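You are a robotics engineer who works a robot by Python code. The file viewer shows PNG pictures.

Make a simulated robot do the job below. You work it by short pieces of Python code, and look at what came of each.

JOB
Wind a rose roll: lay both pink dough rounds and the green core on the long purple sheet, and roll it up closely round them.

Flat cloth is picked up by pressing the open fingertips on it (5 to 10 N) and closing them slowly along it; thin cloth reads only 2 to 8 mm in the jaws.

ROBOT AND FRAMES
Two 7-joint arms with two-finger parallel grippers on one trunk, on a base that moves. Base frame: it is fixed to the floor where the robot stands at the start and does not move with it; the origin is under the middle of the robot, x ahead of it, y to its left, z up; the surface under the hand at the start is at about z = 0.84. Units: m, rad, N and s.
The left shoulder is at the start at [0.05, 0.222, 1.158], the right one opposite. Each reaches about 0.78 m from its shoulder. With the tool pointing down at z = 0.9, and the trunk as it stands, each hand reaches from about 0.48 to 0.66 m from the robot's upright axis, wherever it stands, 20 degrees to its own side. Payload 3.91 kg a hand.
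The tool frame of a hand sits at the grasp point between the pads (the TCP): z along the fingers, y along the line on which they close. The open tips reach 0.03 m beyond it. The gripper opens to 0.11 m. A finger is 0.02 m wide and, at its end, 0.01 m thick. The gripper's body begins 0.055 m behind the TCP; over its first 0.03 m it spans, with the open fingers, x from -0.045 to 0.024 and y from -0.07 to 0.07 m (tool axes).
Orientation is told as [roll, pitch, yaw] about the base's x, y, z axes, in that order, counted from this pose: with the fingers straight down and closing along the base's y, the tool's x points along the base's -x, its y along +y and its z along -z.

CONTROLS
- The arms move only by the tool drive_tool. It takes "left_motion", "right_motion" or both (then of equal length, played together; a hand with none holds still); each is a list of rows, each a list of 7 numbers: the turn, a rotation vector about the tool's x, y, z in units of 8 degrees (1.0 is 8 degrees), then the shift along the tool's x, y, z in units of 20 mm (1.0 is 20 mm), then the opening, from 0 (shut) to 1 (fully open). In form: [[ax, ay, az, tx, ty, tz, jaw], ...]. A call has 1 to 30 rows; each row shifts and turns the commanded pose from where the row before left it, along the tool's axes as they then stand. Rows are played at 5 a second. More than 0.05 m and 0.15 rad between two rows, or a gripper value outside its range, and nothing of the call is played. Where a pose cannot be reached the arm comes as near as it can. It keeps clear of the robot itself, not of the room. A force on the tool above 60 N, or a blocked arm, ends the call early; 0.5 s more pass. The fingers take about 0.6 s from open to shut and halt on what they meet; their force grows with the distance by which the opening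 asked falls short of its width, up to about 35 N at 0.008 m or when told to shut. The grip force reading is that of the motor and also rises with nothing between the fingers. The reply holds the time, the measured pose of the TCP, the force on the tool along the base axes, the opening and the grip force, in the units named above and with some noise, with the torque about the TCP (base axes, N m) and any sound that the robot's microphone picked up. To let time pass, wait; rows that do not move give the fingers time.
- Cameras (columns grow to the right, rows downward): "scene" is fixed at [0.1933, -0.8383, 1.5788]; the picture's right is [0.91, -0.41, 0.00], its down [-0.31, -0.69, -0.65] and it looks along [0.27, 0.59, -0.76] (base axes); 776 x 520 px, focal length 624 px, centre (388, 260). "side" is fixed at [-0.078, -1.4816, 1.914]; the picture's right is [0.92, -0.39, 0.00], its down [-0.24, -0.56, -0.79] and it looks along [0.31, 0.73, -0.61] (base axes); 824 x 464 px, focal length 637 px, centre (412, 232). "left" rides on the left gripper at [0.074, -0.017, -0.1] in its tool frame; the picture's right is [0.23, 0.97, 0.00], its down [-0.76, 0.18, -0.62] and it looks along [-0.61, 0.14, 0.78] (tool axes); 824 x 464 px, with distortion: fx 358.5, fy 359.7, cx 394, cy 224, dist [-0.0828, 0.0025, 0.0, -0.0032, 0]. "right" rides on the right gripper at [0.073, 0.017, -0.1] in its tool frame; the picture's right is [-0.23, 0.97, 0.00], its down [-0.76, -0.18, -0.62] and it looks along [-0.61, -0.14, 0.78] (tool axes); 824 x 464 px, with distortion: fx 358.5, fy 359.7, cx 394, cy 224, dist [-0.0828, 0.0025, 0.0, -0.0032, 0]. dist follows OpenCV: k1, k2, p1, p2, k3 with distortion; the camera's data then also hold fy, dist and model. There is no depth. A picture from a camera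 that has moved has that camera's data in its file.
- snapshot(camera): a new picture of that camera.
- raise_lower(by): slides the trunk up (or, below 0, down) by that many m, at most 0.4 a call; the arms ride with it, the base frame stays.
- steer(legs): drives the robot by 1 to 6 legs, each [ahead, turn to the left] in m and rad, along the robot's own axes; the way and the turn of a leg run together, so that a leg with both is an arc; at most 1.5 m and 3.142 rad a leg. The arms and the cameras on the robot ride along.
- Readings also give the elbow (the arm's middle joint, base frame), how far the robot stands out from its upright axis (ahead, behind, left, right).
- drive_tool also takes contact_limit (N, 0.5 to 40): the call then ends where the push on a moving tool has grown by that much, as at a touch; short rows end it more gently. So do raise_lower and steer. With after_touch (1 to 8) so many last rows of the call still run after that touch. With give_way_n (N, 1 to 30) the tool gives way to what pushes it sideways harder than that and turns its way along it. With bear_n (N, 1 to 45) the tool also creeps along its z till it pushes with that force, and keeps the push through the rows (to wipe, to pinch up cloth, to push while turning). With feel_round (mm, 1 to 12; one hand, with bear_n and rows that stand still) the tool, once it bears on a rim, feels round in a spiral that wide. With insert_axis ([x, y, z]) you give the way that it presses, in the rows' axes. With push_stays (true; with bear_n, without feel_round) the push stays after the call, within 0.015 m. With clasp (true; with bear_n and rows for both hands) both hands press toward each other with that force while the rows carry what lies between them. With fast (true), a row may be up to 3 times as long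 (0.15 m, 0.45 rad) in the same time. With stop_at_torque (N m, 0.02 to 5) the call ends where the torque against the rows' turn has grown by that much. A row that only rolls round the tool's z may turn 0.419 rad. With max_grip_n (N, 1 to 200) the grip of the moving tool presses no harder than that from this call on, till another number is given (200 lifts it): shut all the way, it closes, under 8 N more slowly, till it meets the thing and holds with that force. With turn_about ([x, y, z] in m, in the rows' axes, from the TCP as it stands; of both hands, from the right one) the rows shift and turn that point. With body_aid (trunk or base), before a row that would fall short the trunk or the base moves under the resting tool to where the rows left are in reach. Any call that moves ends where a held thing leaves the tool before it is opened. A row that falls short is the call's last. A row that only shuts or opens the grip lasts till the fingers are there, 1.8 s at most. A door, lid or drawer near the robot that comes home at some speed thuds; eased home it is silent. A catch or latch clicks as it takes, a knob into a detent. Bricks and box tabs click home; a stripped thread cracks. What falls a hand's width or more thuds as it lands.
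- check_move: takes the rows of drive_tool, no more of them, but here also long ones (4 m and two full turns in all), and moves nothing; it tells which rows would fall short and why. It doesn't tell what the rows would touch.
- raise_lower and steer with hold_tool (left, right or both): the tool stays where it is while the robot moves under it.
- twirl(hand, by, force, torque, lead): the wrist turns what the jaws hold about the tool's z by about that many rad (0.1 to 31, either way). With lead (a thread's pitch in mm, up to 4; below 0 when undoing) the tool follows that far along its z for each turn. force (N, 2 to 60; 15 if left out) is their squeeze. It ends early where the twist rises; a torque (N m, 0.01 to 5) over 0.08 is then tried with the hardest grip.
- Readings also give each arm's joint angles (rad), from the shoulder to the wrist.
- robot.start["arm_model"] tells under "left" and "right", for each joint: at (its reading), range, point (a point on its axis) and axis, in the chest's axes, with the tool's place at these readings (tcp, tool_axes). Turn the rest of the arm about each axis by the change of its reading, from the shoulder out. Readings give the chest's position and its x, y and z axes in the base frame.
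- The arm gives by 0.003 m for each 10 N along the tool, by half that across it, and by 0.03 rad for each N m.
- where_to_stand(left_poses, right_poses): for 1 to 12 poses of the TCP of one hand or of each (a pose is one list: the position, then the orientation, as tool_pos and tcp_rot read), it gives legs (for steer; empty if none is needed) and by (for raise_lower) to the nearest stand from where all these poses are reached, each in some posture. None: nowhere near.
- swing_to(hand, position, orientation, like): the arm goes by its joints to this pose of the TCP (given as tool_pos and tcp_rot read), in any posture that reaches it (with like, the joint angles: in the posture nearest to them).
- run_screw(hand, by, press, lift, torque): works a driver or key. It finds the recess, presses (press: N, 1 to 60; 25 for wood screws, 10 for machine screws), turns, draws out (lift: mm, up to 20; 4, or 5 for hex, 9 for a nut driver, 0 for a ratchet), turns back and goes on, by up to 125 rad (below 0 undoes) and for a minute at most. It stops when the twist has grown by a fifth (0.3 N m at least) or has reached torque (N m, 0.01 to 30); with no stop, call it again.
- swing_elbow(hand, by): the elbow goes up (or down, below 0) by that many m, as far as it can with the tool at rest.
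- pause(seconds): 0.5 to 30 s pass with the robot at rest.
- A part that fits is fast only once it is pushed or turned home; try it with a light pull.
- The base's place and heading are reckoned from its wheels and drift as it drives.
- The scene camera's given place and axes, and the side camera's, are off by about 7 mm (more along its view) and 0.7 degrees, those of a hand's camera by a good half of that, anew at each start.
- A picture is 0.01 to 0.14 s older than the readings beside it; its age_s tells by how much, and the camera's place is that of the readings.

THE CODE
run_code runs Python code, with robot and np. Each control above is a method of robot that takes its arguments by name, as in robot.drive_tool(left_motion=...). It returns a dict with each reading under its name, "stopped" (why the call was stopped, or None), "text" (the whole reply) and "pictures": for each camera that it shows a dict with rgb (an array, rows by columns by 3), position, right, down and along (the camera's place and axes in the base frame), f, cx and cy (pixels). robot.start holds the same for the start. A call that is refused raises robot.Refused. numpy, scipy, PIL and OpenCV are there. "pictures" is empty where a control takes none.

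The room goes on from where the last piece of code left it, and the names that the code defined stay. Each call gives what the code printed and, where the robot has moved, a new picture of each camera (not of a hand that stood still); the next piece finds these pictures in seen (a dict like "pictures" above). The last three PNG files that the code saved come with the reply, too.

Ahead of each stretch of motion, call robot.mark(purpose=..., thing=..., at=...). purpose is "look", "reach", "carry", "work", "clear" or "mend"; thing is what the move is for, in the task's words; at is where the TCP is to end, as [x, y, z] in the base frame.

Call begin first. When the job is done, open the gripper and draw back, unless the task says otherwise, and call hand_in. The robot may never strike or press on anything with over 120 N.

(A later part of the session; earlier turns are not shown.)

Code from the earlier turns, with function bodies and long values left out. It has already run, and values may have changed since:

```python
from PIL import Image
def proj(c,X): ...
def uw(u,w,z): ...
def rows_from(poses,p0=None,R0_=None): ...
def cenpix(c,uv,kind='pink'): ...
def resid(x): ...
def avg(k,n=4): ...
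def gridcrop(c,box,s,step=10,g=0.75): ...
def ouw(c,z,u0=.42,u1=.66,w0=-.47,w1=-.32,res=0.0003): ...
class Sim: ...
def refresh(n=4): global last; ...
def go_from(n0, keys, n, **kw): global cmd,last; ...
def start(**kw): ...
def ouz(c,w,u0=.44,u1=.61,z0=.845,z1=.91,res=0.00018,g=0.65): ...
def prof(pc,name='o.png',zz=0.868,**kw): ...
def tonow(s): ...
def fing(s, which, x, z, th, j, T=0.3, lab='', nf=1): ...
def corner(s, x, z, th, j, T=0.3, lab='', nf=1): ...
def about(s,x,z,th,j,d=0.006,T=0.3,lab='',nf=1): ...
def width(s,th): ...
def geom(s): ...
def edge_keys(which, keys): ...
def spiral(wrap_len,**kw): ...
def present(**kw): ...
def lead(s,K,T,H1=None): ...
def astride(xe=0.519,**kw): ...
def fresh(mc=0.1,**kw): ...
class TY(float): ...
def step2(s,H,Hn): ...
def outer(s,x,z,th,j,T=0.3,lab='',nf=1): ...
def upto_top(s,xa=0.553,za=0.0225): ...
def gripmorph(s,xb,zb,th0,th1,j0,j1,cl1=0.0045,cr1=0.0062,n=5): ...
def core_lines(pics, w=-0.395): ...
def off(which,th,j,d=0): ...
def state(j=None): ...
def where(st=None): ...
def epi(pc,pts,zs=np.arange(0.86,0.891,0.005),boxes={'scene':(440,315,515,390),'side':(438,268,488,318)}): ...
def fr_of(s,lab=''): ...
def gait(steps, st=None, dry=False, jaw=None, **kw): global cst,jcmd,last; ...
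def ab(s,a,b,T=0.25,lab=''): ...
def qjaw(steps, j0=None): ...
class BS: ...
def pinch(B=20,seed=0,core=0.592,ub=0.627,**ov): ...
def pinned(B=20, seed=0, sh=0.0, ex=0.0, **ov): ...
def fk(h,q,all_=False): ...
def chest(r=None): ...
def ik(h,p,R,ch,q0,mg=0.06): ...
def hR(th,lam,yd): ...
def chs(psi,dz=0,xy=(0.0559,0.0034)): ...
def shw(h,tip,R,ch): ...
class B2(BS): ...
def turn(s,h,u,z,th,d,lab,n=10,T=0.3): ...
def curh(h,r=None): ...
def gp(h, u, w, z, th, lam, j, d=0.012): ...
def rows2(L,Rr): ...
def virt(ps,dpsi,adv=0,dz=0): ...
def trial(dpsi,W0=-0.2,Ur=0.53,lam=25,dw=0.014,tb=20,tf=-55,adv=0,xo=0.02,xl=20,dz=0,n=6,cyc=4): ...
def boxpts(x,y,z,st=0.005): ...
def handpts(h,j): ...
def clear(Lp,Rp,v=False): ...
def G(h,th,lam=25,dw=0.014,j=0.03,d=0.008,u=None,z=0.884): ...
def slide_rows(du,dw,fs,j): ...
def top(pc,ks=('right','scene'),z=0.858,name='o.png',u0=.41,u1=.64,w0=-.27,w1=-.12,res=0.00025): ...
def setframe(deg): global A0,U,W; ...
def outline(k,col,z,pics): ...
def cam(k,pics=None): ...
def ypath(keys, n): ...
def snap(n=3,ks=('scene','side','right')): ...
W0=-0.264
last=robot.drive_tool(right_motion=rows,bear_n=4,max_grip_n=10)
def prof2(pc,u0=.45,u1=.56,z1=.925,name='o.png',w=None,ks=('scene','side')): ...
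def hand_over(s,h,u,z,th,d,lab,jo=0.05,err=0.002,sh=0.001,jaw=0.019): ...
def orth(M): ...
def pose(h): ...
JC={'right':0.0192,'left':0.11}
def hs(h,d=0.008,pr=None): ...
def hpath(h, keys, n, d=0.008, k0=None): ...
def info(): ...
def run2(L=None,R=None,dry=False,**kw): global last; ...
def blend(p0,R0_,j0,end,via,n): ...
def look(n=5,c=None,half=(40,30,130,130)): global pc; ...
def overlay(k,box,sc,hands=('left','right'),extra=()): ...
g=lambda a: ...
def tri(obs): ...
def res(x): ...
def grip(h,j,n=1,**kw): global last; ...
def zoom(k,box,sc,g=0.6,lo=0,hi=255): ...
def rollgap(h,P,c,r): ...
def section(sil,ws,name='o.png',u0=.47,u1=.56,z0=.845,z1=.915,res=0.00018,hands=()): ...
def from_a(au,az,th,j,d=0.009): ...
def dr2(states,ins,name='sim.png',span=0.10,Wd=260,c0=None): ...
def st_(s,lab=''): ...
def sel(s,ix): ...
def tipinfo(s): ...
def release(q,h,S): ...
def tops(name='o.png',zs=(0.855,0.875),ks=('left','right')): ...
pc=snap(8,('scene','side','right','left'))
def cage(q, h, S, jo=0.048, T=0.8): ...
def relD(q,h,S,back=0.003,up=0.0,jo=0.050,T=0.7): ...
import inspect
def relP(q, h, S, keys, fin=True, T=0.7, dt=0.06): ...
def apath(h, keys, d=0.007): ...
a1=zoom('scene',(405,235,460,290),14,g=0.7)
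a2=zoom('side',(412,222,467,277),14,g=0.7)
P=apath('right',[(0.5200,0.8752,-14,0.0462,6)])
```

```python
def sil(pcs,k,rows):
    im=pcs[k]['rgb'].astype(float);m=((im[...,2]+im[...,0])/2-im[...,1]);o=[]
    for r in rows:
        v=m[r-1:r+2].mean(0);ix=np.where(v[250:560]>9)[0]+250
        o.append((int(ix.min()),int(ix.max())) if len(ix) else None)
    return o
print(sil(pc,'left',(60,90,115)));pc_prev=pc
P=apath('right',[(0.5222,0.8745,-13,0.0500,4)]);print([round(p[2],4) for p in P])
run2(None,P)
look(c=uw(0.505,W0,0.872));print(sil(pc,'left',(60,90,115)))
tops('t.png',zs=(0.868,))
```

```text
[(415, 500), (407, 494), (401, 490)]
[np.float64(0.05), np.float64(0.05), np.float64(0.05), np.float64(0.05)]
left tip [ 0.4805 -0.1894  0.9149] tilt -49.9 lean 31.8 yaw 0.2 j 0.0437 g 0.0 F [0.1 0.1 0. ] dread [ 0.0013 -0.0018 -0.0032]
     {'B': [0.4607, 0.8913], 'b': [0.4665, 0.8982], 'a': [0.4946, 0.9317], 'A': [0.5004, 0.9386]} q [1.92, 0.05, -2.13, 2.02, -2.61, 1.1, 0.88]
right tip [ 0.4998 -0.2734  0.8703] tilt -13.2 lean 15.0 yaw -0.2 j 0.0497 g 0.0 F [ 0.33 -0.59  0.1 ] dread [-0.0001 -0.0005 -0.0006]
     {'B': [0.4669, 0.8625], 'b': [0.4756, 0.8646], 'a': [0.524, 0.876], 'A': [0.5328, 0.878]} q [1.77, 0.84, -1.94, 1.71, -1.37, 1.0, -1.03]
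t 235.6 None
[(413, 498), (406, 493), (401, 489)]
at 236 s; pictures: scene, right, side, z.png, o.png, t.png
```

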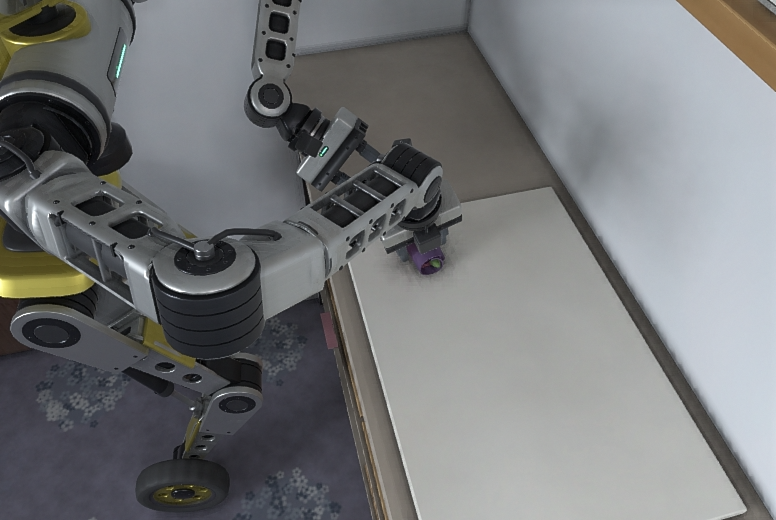

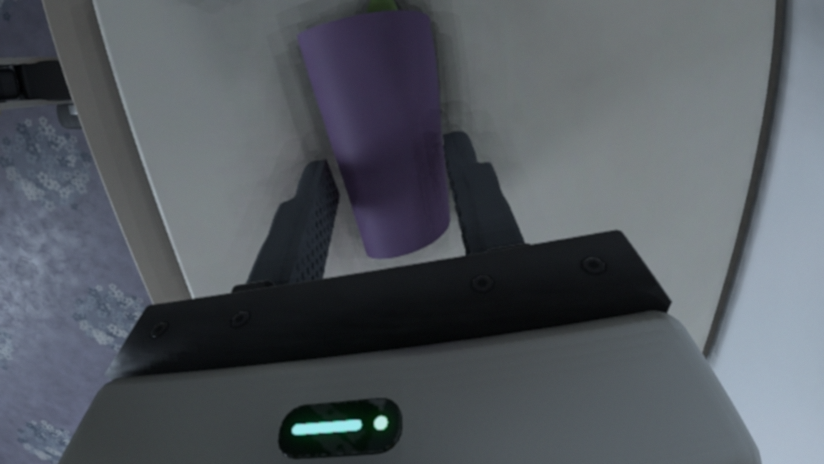

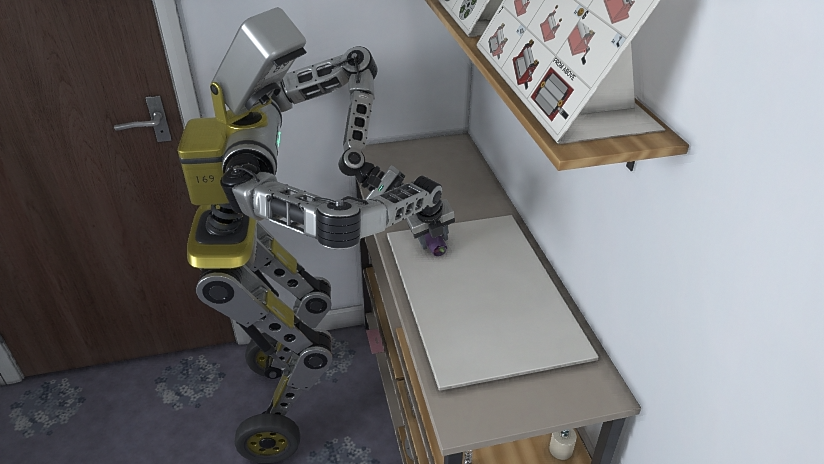

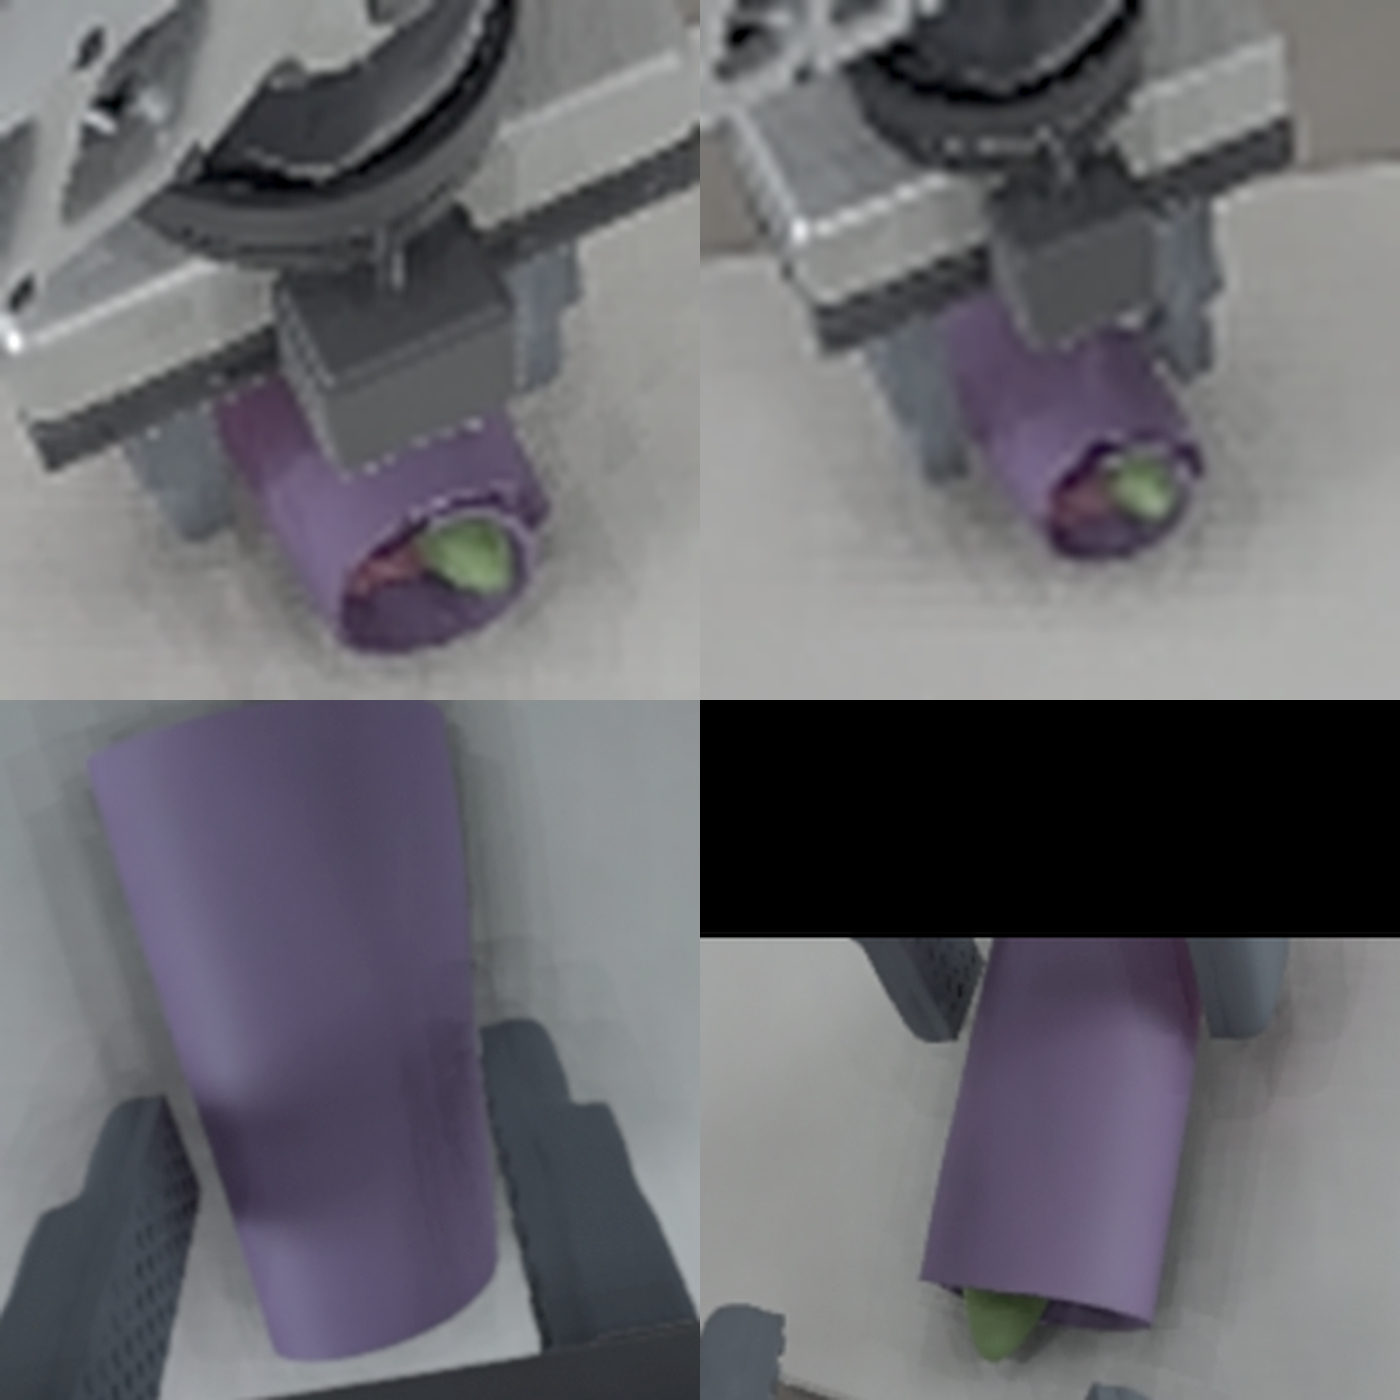

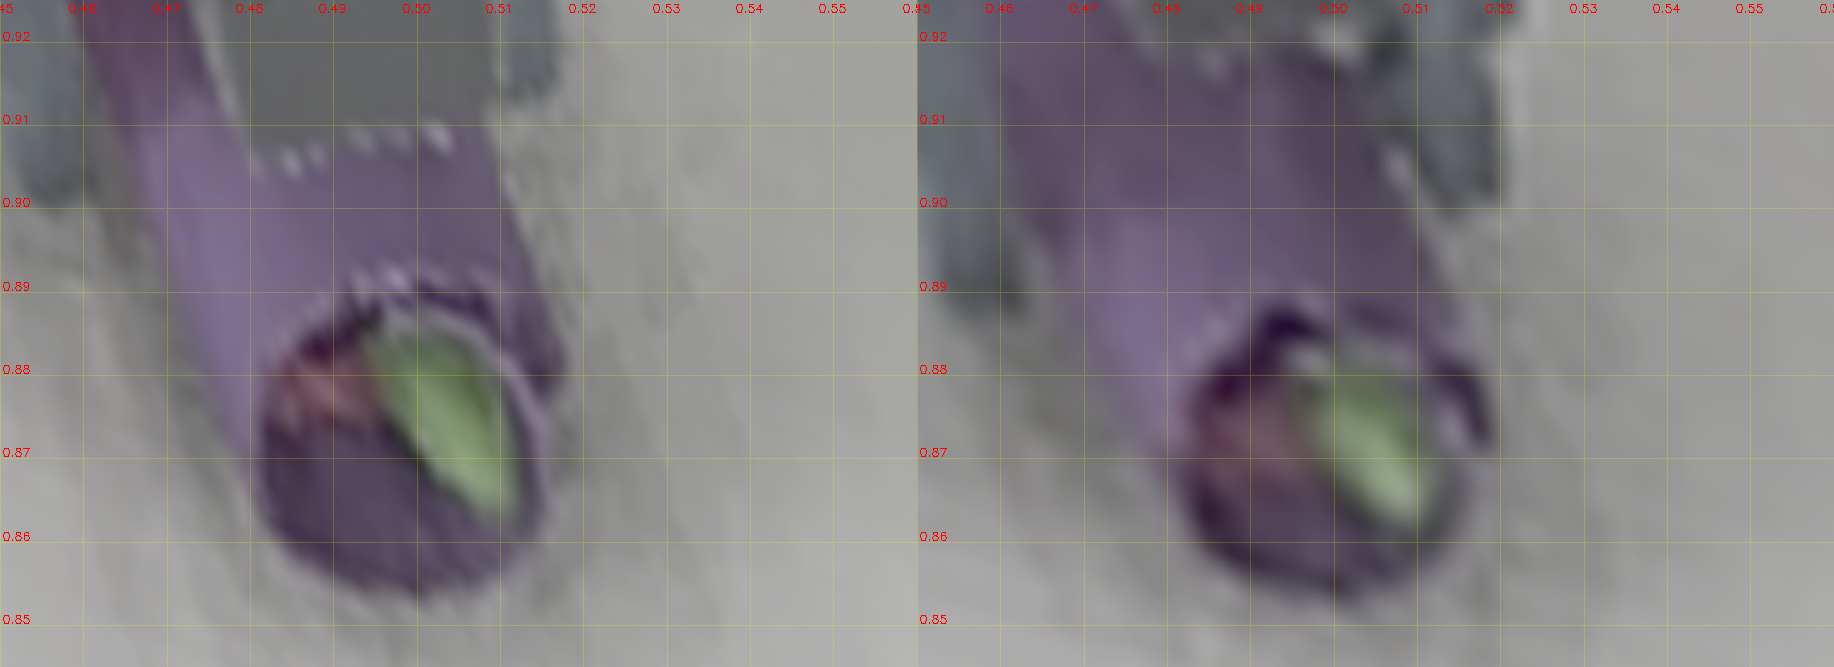

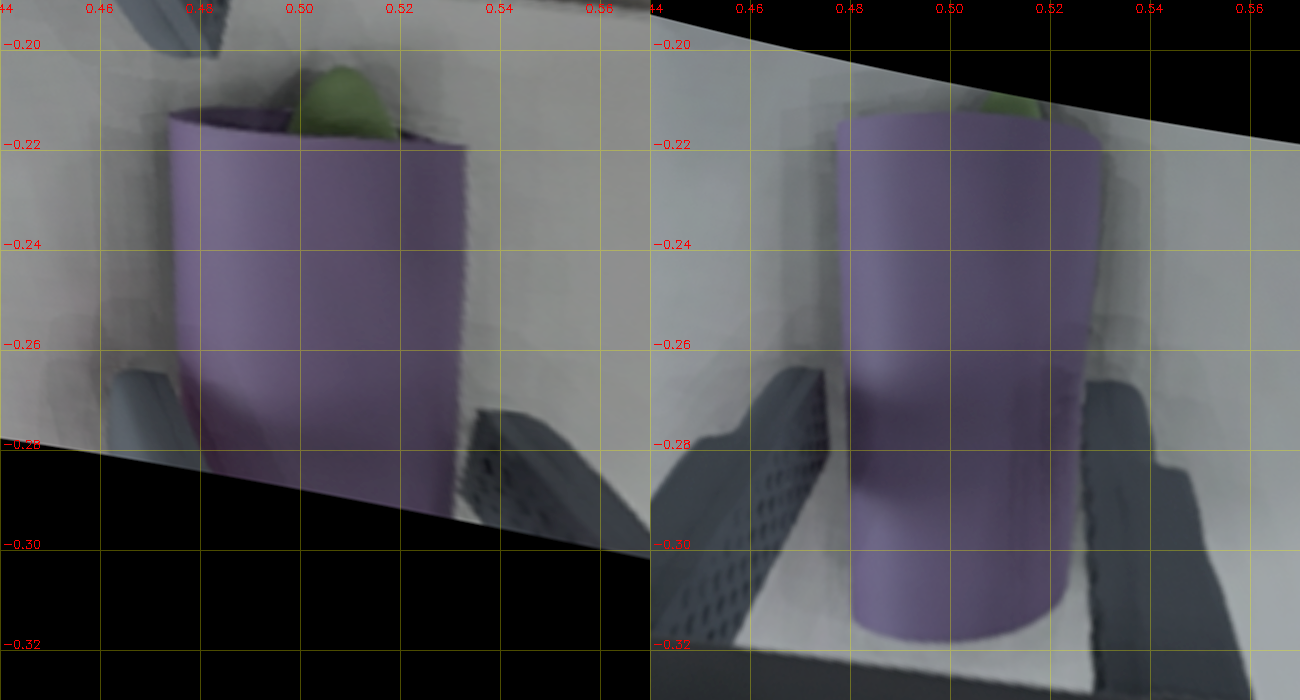

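```python
P=apath('right',[(0.5270,0.8735,-9,0.0560,4)]);print([round(p[2],4) for p in P])
run2(None,P)
pc=snap(3,('left',));print(sil(pc,'left',(60,90,115)))
last=robot.pause(seconds=8)
look(c=uw(0.505,W0,0.872));print(sil(pc,'left',(60,90,115)))
tops('t.png',zs=(0.868,))
```

```text
[np.float64(0.0528), np.float64(0.0528), np.float64(0.056), np.float64(0.056)]
left tip [ 0.4805 -0.1894  0.9151] tilt -49.9 lean 31.8 yaw 0.2 j 0.0437 g 0.1 F [-0.76 -0.84  0.1 ] dread [ 0.0013 -0.0018 -0.0033]
     {'B': [0.4607, 0.8914], 'b': [0.4665, 0.8983], 'a': [0.4946, 0.9318], 'A': [0.5004, 0.9387]} q [1.92, 0.05, -2.13, 2.02, -2.61, 1.1, 0.88]
right tip [ 0.4996 -0.2731  0.8684] tilt -8.8 lean 14.9 yaw 0.2 j 0.0555 g 0.1 F [ 0.52 -0.38 -0.1 ] dread [-0.0006 -0.0017  0.    ]
     {'B': [0.4633, 0.8628], 'b': [0.4722, 0.8642], 'a': [0.527, 0.8727], 'A': [0.5359, 0.874]} q [1.76, 0.79, -1.93, 1.64, -1.3, 1.08, -1.07]
t 236.7 None
[(413, 498), (406, 493), (401, 489)]
[(413, 498), (406, 493), (401, 489)]
at 245 s; pictures: scene, right, side, z.png, o.png, t.png
```

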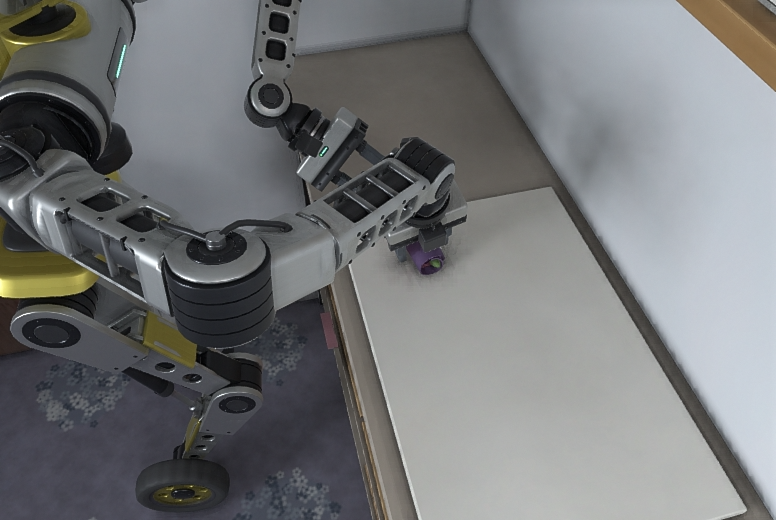

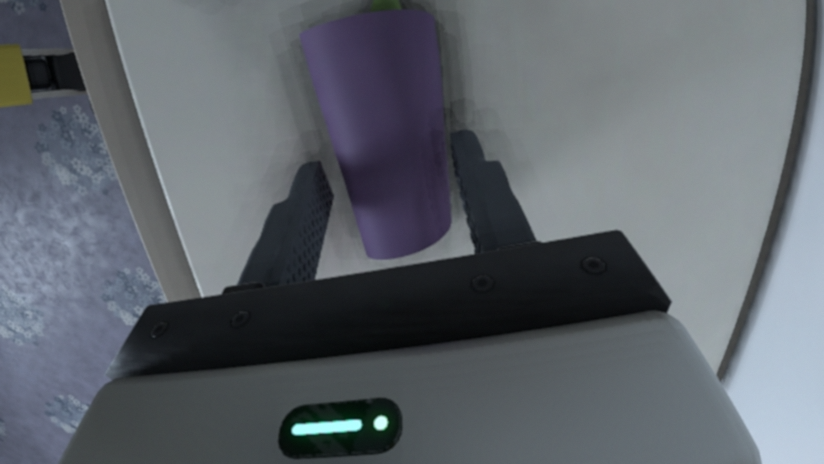

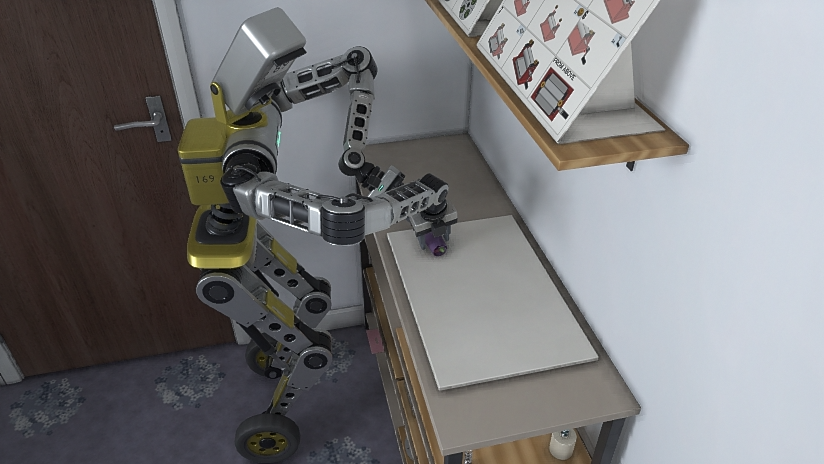

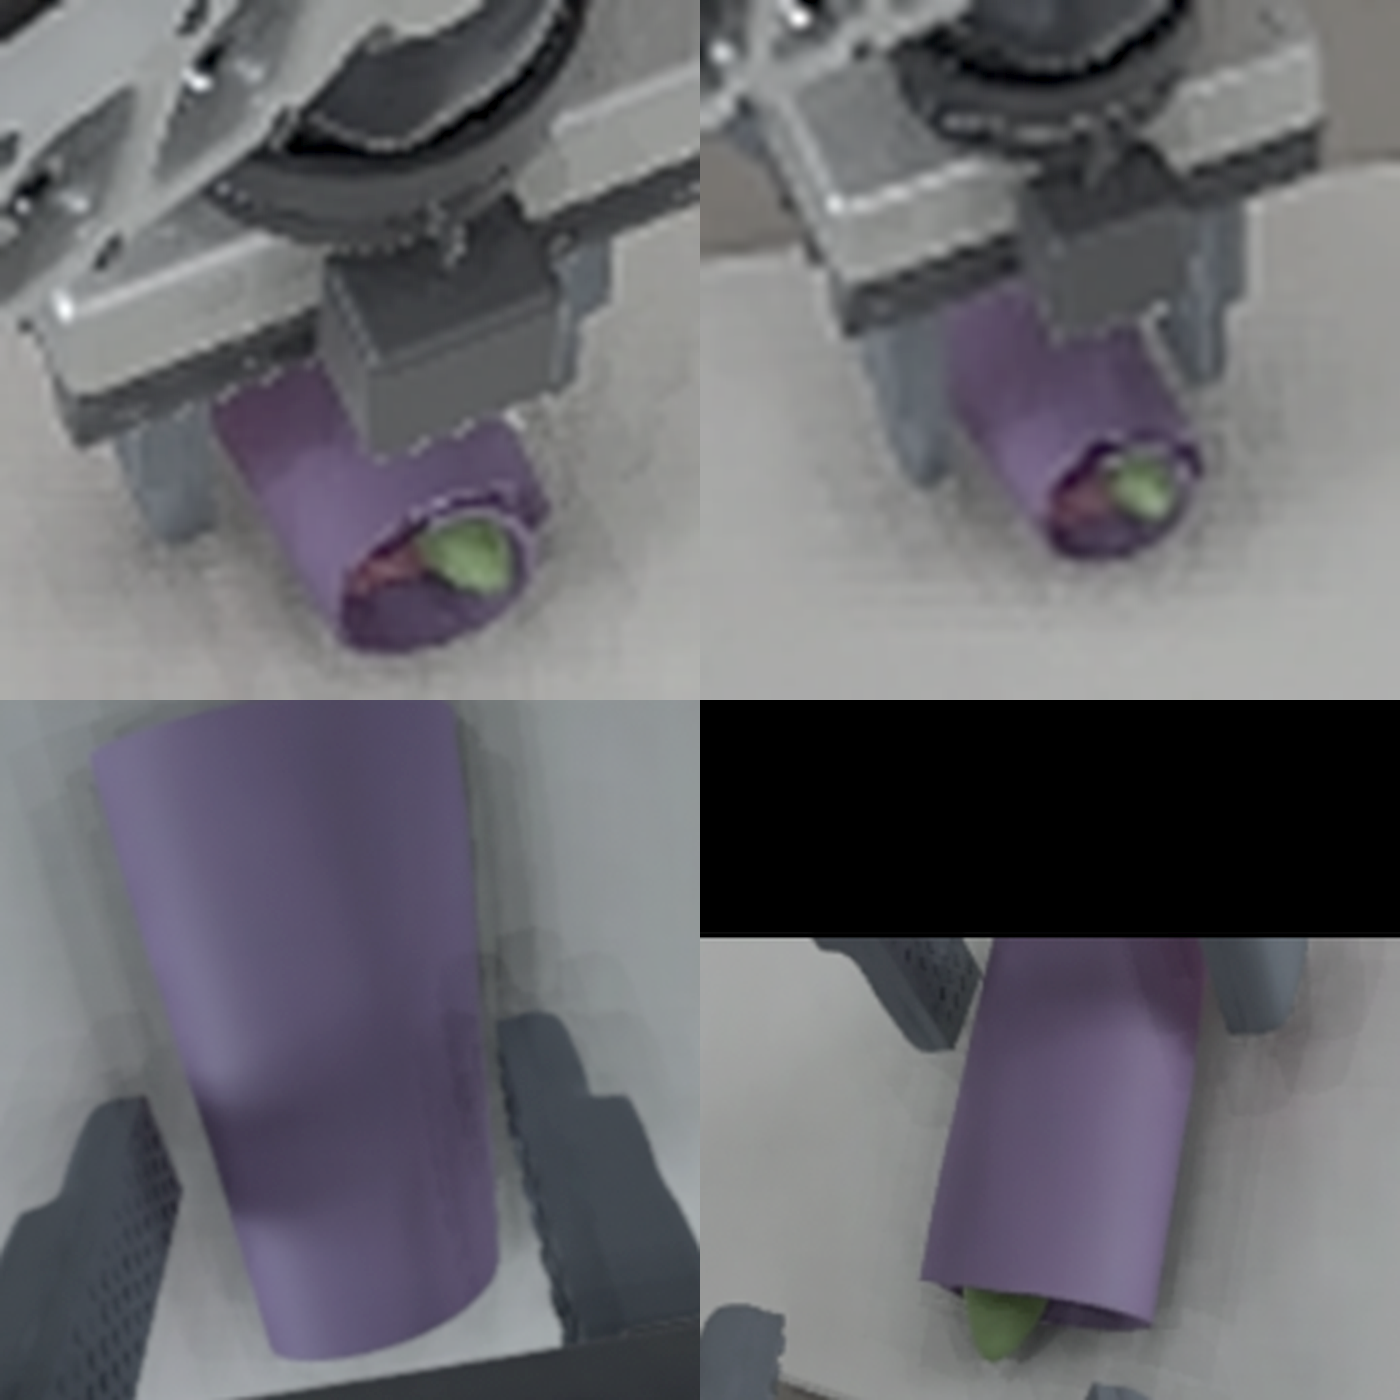

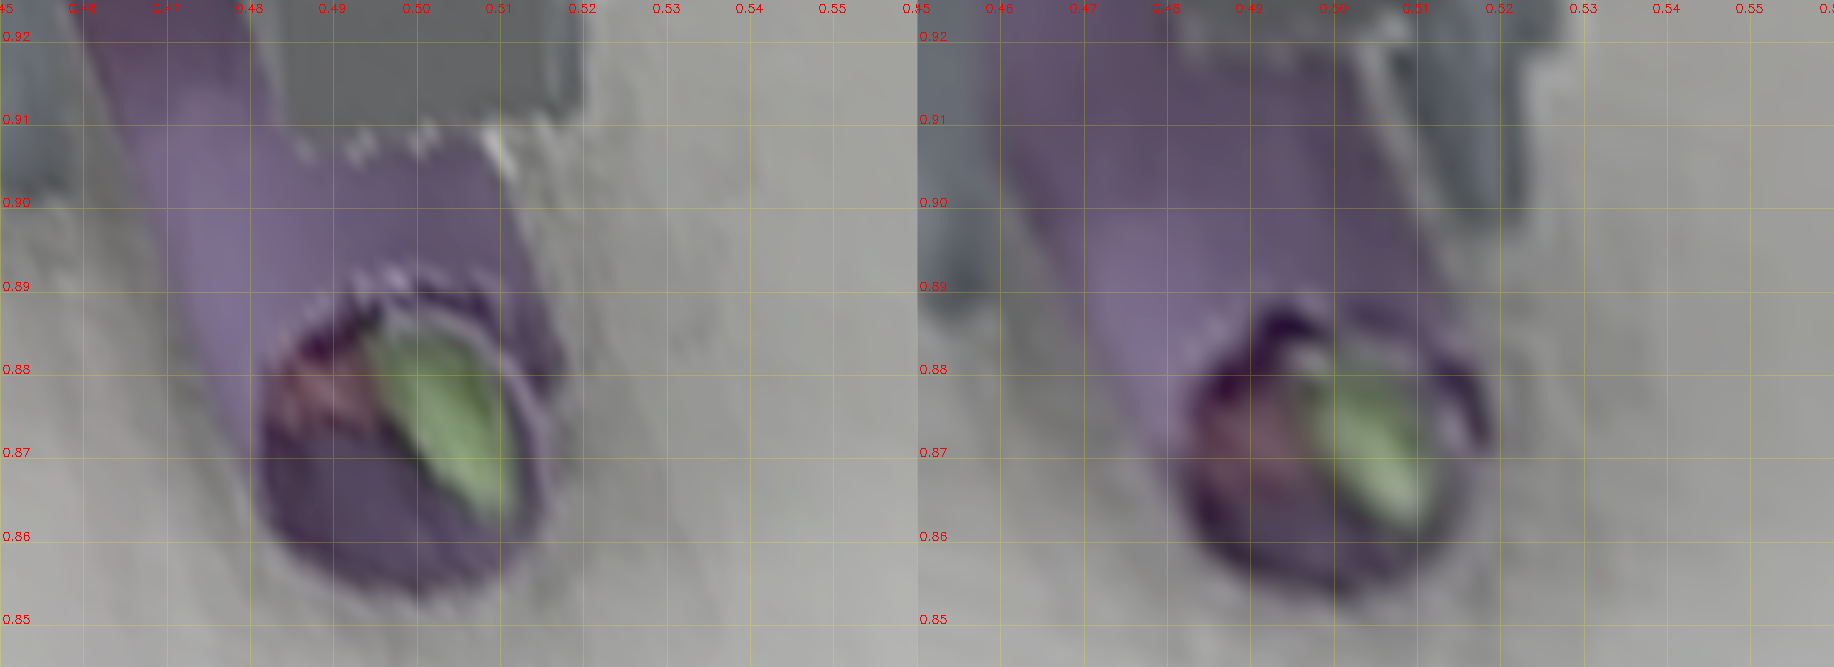

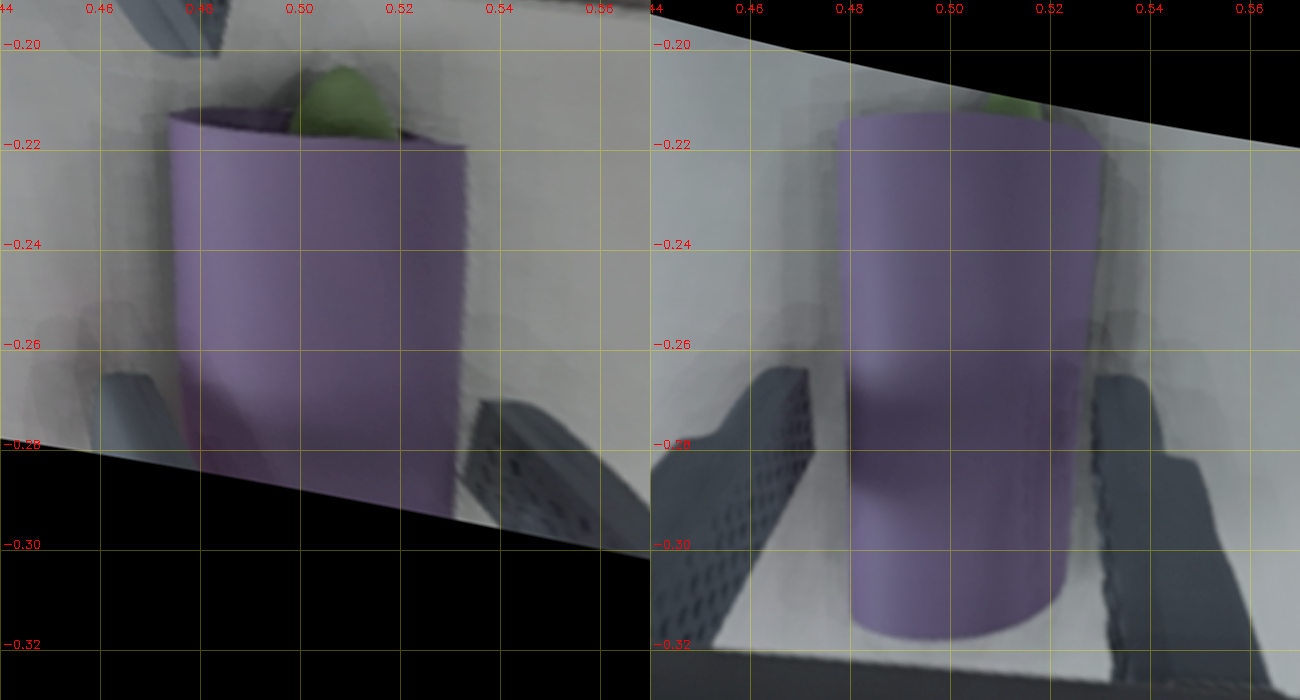

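```python
print(hs('right'),hs('left'))
PR=hpath('right',[(0.3,0.5000,-0.275,0.900,-8,15,0.072),(1,0.480,-0.325,1.010,-8,15,0.080)],12)
PL=hpath('left',[(1,0.440,-0.120,1.000,-42,30,0.070)],12)
run2(PL,PR,dry=True)
for p in PR[:5]:
    k=hs('right',0,(p[0],p[1]));print(k[:4].round(4),round(p[2],4),(k[[0,2]]+off('a',k[3],p[2])).round(4),(k[[0,2]]+off('b',k[3],p[2])).round(4))
```

```text
[ 0.4983 -0.2731  0.8762 -8.8788 14.9248  0.056 ] [  0.4744  -0.1894   0.9202 -49.9381  31.8006   0.044 ]
closest 0 [(0.0428, 'L body', 'R camera'), (0.0451, 'L fingers', 'R camera')] end [(0.1431, 'L camera', 'R camera'), (0.1612, 'L body', 'R camera')] lowest body/finger L [0.9048 0.894 ] R [0.9362 0.8649]
largest step [np.float64(0.8), np.float64(0.4)] [np.float64(0.0093), np.float64(0.02)]
every row is in reach
[ 0.5005 -0.2733  0.8735 -8.5475] 0.0615 [0.5309 0.8781] [0.4701 0.869 ]
[ 0.501  -0.2738  0.8799 -8.2411] 0.0666 [0.5339 0.8846] [0.468  0.8751]
[ 0.5011 -0.2745  0.8872 -8.0387] 0.072 [0.5367 0.8922] [0.4655 0.8822]
[ 0.5011 -0.2755  0.8955 -8.    ] 0.072 [0.5367 0.9005] [0.4654 0.8905]
[ 0.5005 -0.2776  0.905  -8.    ] 0.072 [0.5361 0.91  ] [0.4648 0.9   ]
at 245 s; pictures: scene, side
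```

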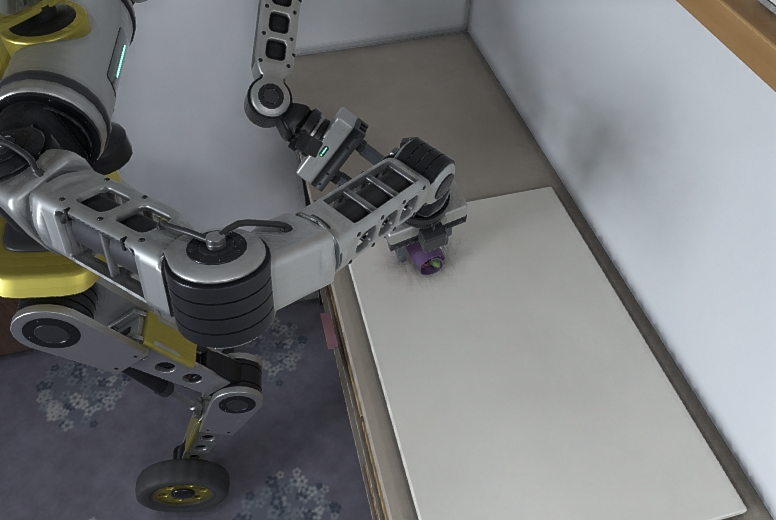

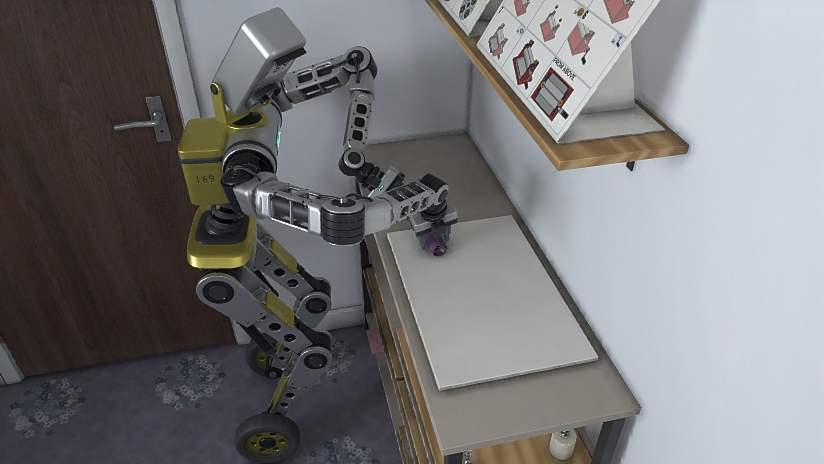

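```python
PR=hpath('right',[(0.3,0.5000,-0.275,0.904,-8,15,0.072),(1,0.485,-0.375,0.990,-8,20,0.080)],13)
PL=hpath('left',[(1,0.440,-0.120,1.000,-42,30,0.070)],13)
a_={h+'_motion':rows_from(P_,*pose(h)) for h,P_ in (('left',PL),('right',PR))}
tx=robot.check_move(**a_)['text'];print(tx)
if 'every row is in reach' in tx:
    robot.mark(purpose="clear",thing="purple sheet",at=[float(x) for x in PR[-1][0]])
    run2(PL,PR)
    pc=snap(5,('scene','side','right','left'))
    ims=[]
    for k,h in (('scene',36),('side',28),('right',75)):
        q=cam(k,pc);u,v=proj(q,uw(0.502,W0,0.868));im=Image.fromarray(q['rgb']).crop((int(u-h),int(v-h),int(u+h),int(v+h))).resize((650,650),Image.LANCZOS);ims.append((255*(np.array(im)/255.)**0.65).astype(np.uint8))
    Image.fromarray(np.hstack(ims)).save('z.png')
```

```text
every row is in reach
left tip [ 0.445  -0.1207  0.9918] tilt -42.0 lean 30.2 yaw 0.2 j 0.0694 g 0.1 F [-0.83  0.56 -0.2 ] dread [0.0007 0.0002 0.0002]
     {'B': [0.4125, 0.9626], 'b': [0.4192, 0.9686], 'a': [0.4708, 1.015], 'A': [0.4775, 1.0211]} q [2.18, 0.32, -1.99, 2.3, -2.24, 1.04, 0.75]
right tip [ 0.4853 -0.3749  0.9816] tilt -7.7 lean 20.2 yaw 0.0 j 0.0798 g 0.0 F [-0.61  0.27 -0.1 ] dread [-0.0001  0.0004 -0.    ]
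     {'B': [0.4368, 0.9751], 'b': [0.4457, 0.9763], 'a': [0.5248, 0.987], 'A': [0.5337, 0.9882]} q [1.9, 0.96, -1.8, 1.41, -1.08, 1.44, -1.4]
t 247.9 None
at 248 s; pictures: scene, right, left, side, z.png
```

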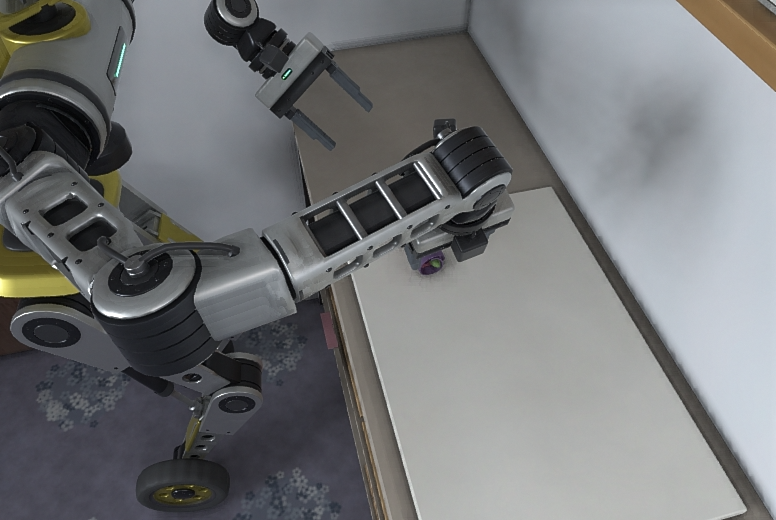

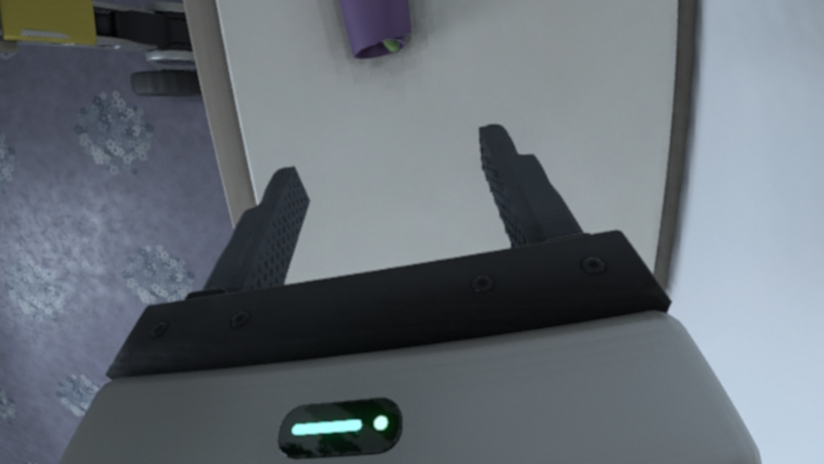

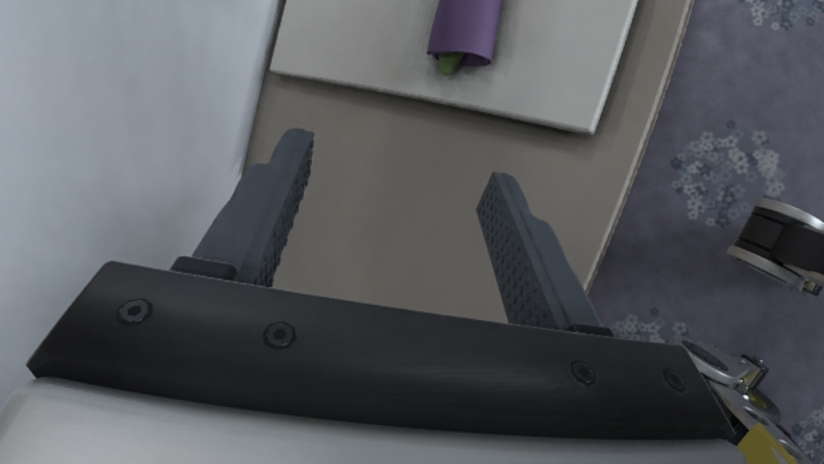

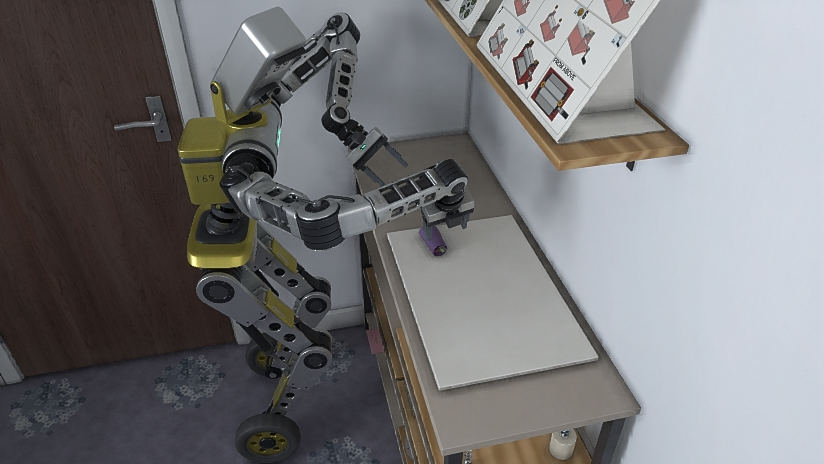

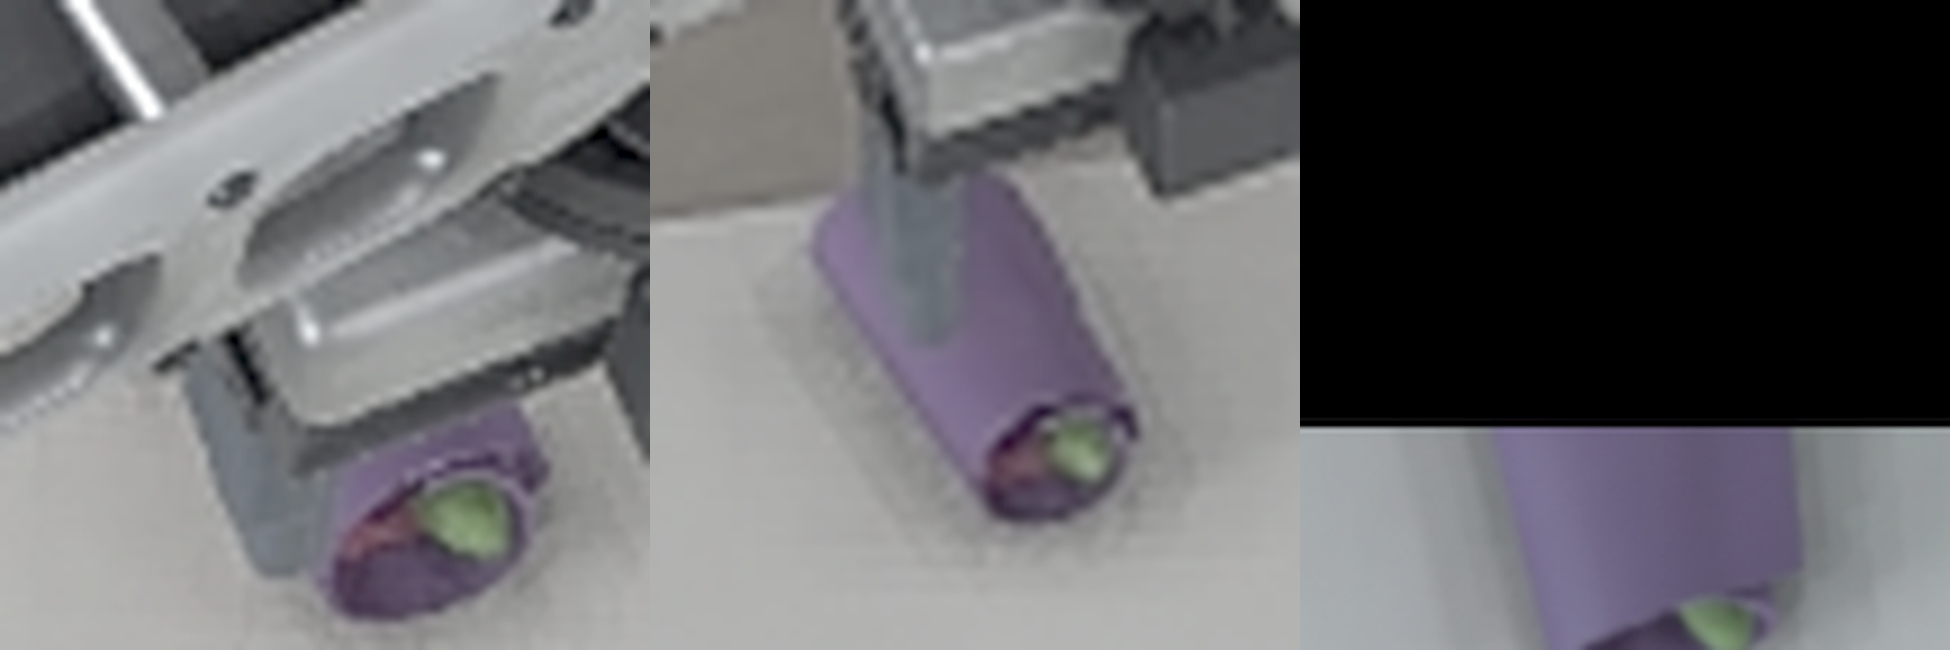

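```python
def ends(pcs):
    o=[]
    for k,r,x0,x1 in (('left',30,380,560),('right',20,300,460)):
        im=pcs[k]['rgb'].astype(float);m=((im[...,2]+im[...,0])/2-im[...,1])[r-1:r+2].mean(0);ix=np.where(m[x0:x1]>9)[0]+x0;o.append((int(ix.min()),int(ix.max())))
    return o
print(ends(pc));last=robot.pause(seconds=5);pc=snap(6,('scene','side','right','left'));print(ends(pc))
Image.fromarray(np.hstack([zoom('right',(325,0,425,85),9,g=0.55),zoom('left',(412,0,512,85),9,g=0.55)])).save('b.png')
```

```text
[(432, 496), (344, 409)]
[(432, 495), (344, 410)]
at 253 s; pictures: scene, side, b.png
```

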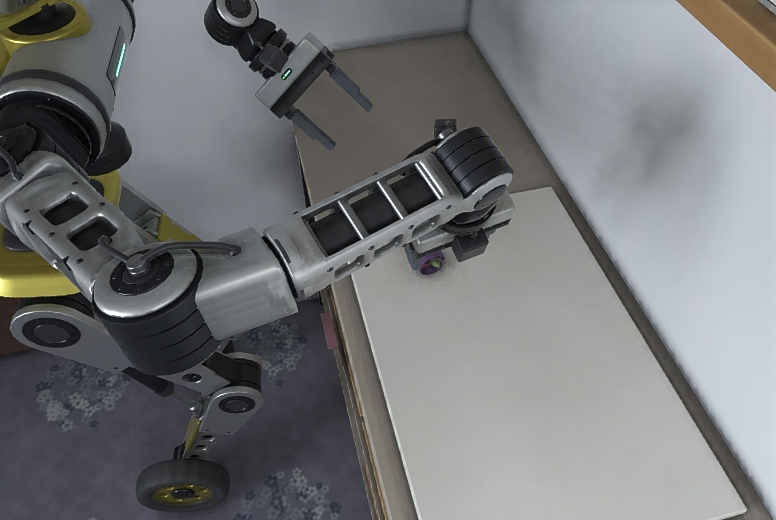

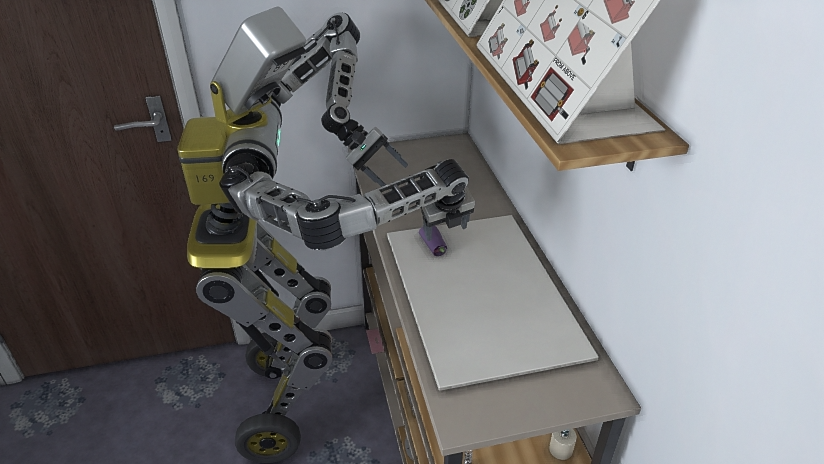

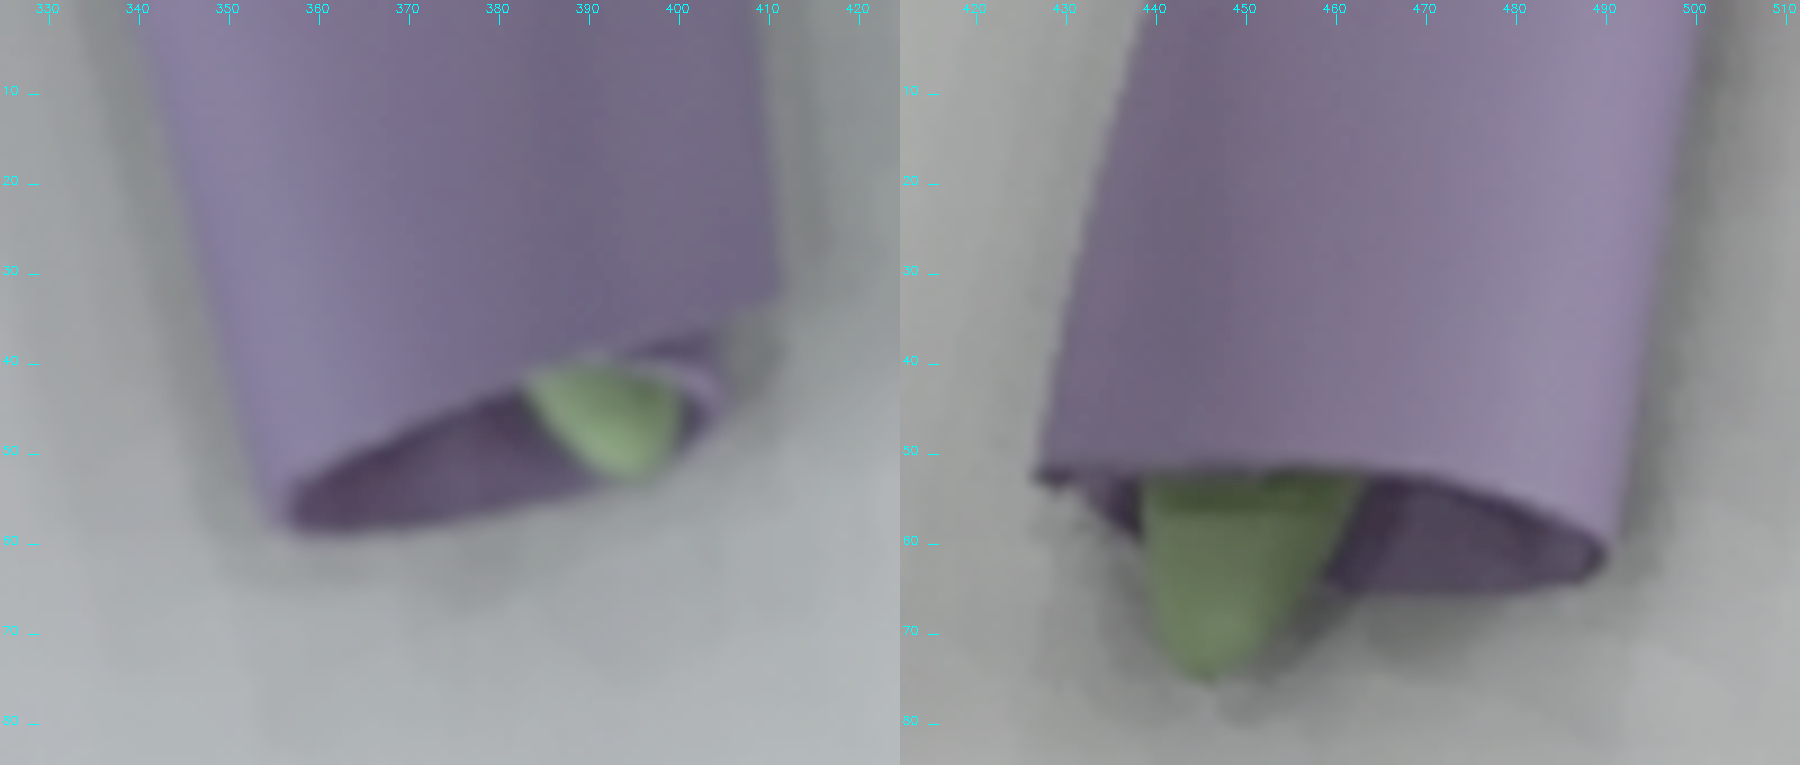

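Request:
hand_in()

```text
Handed in.
```

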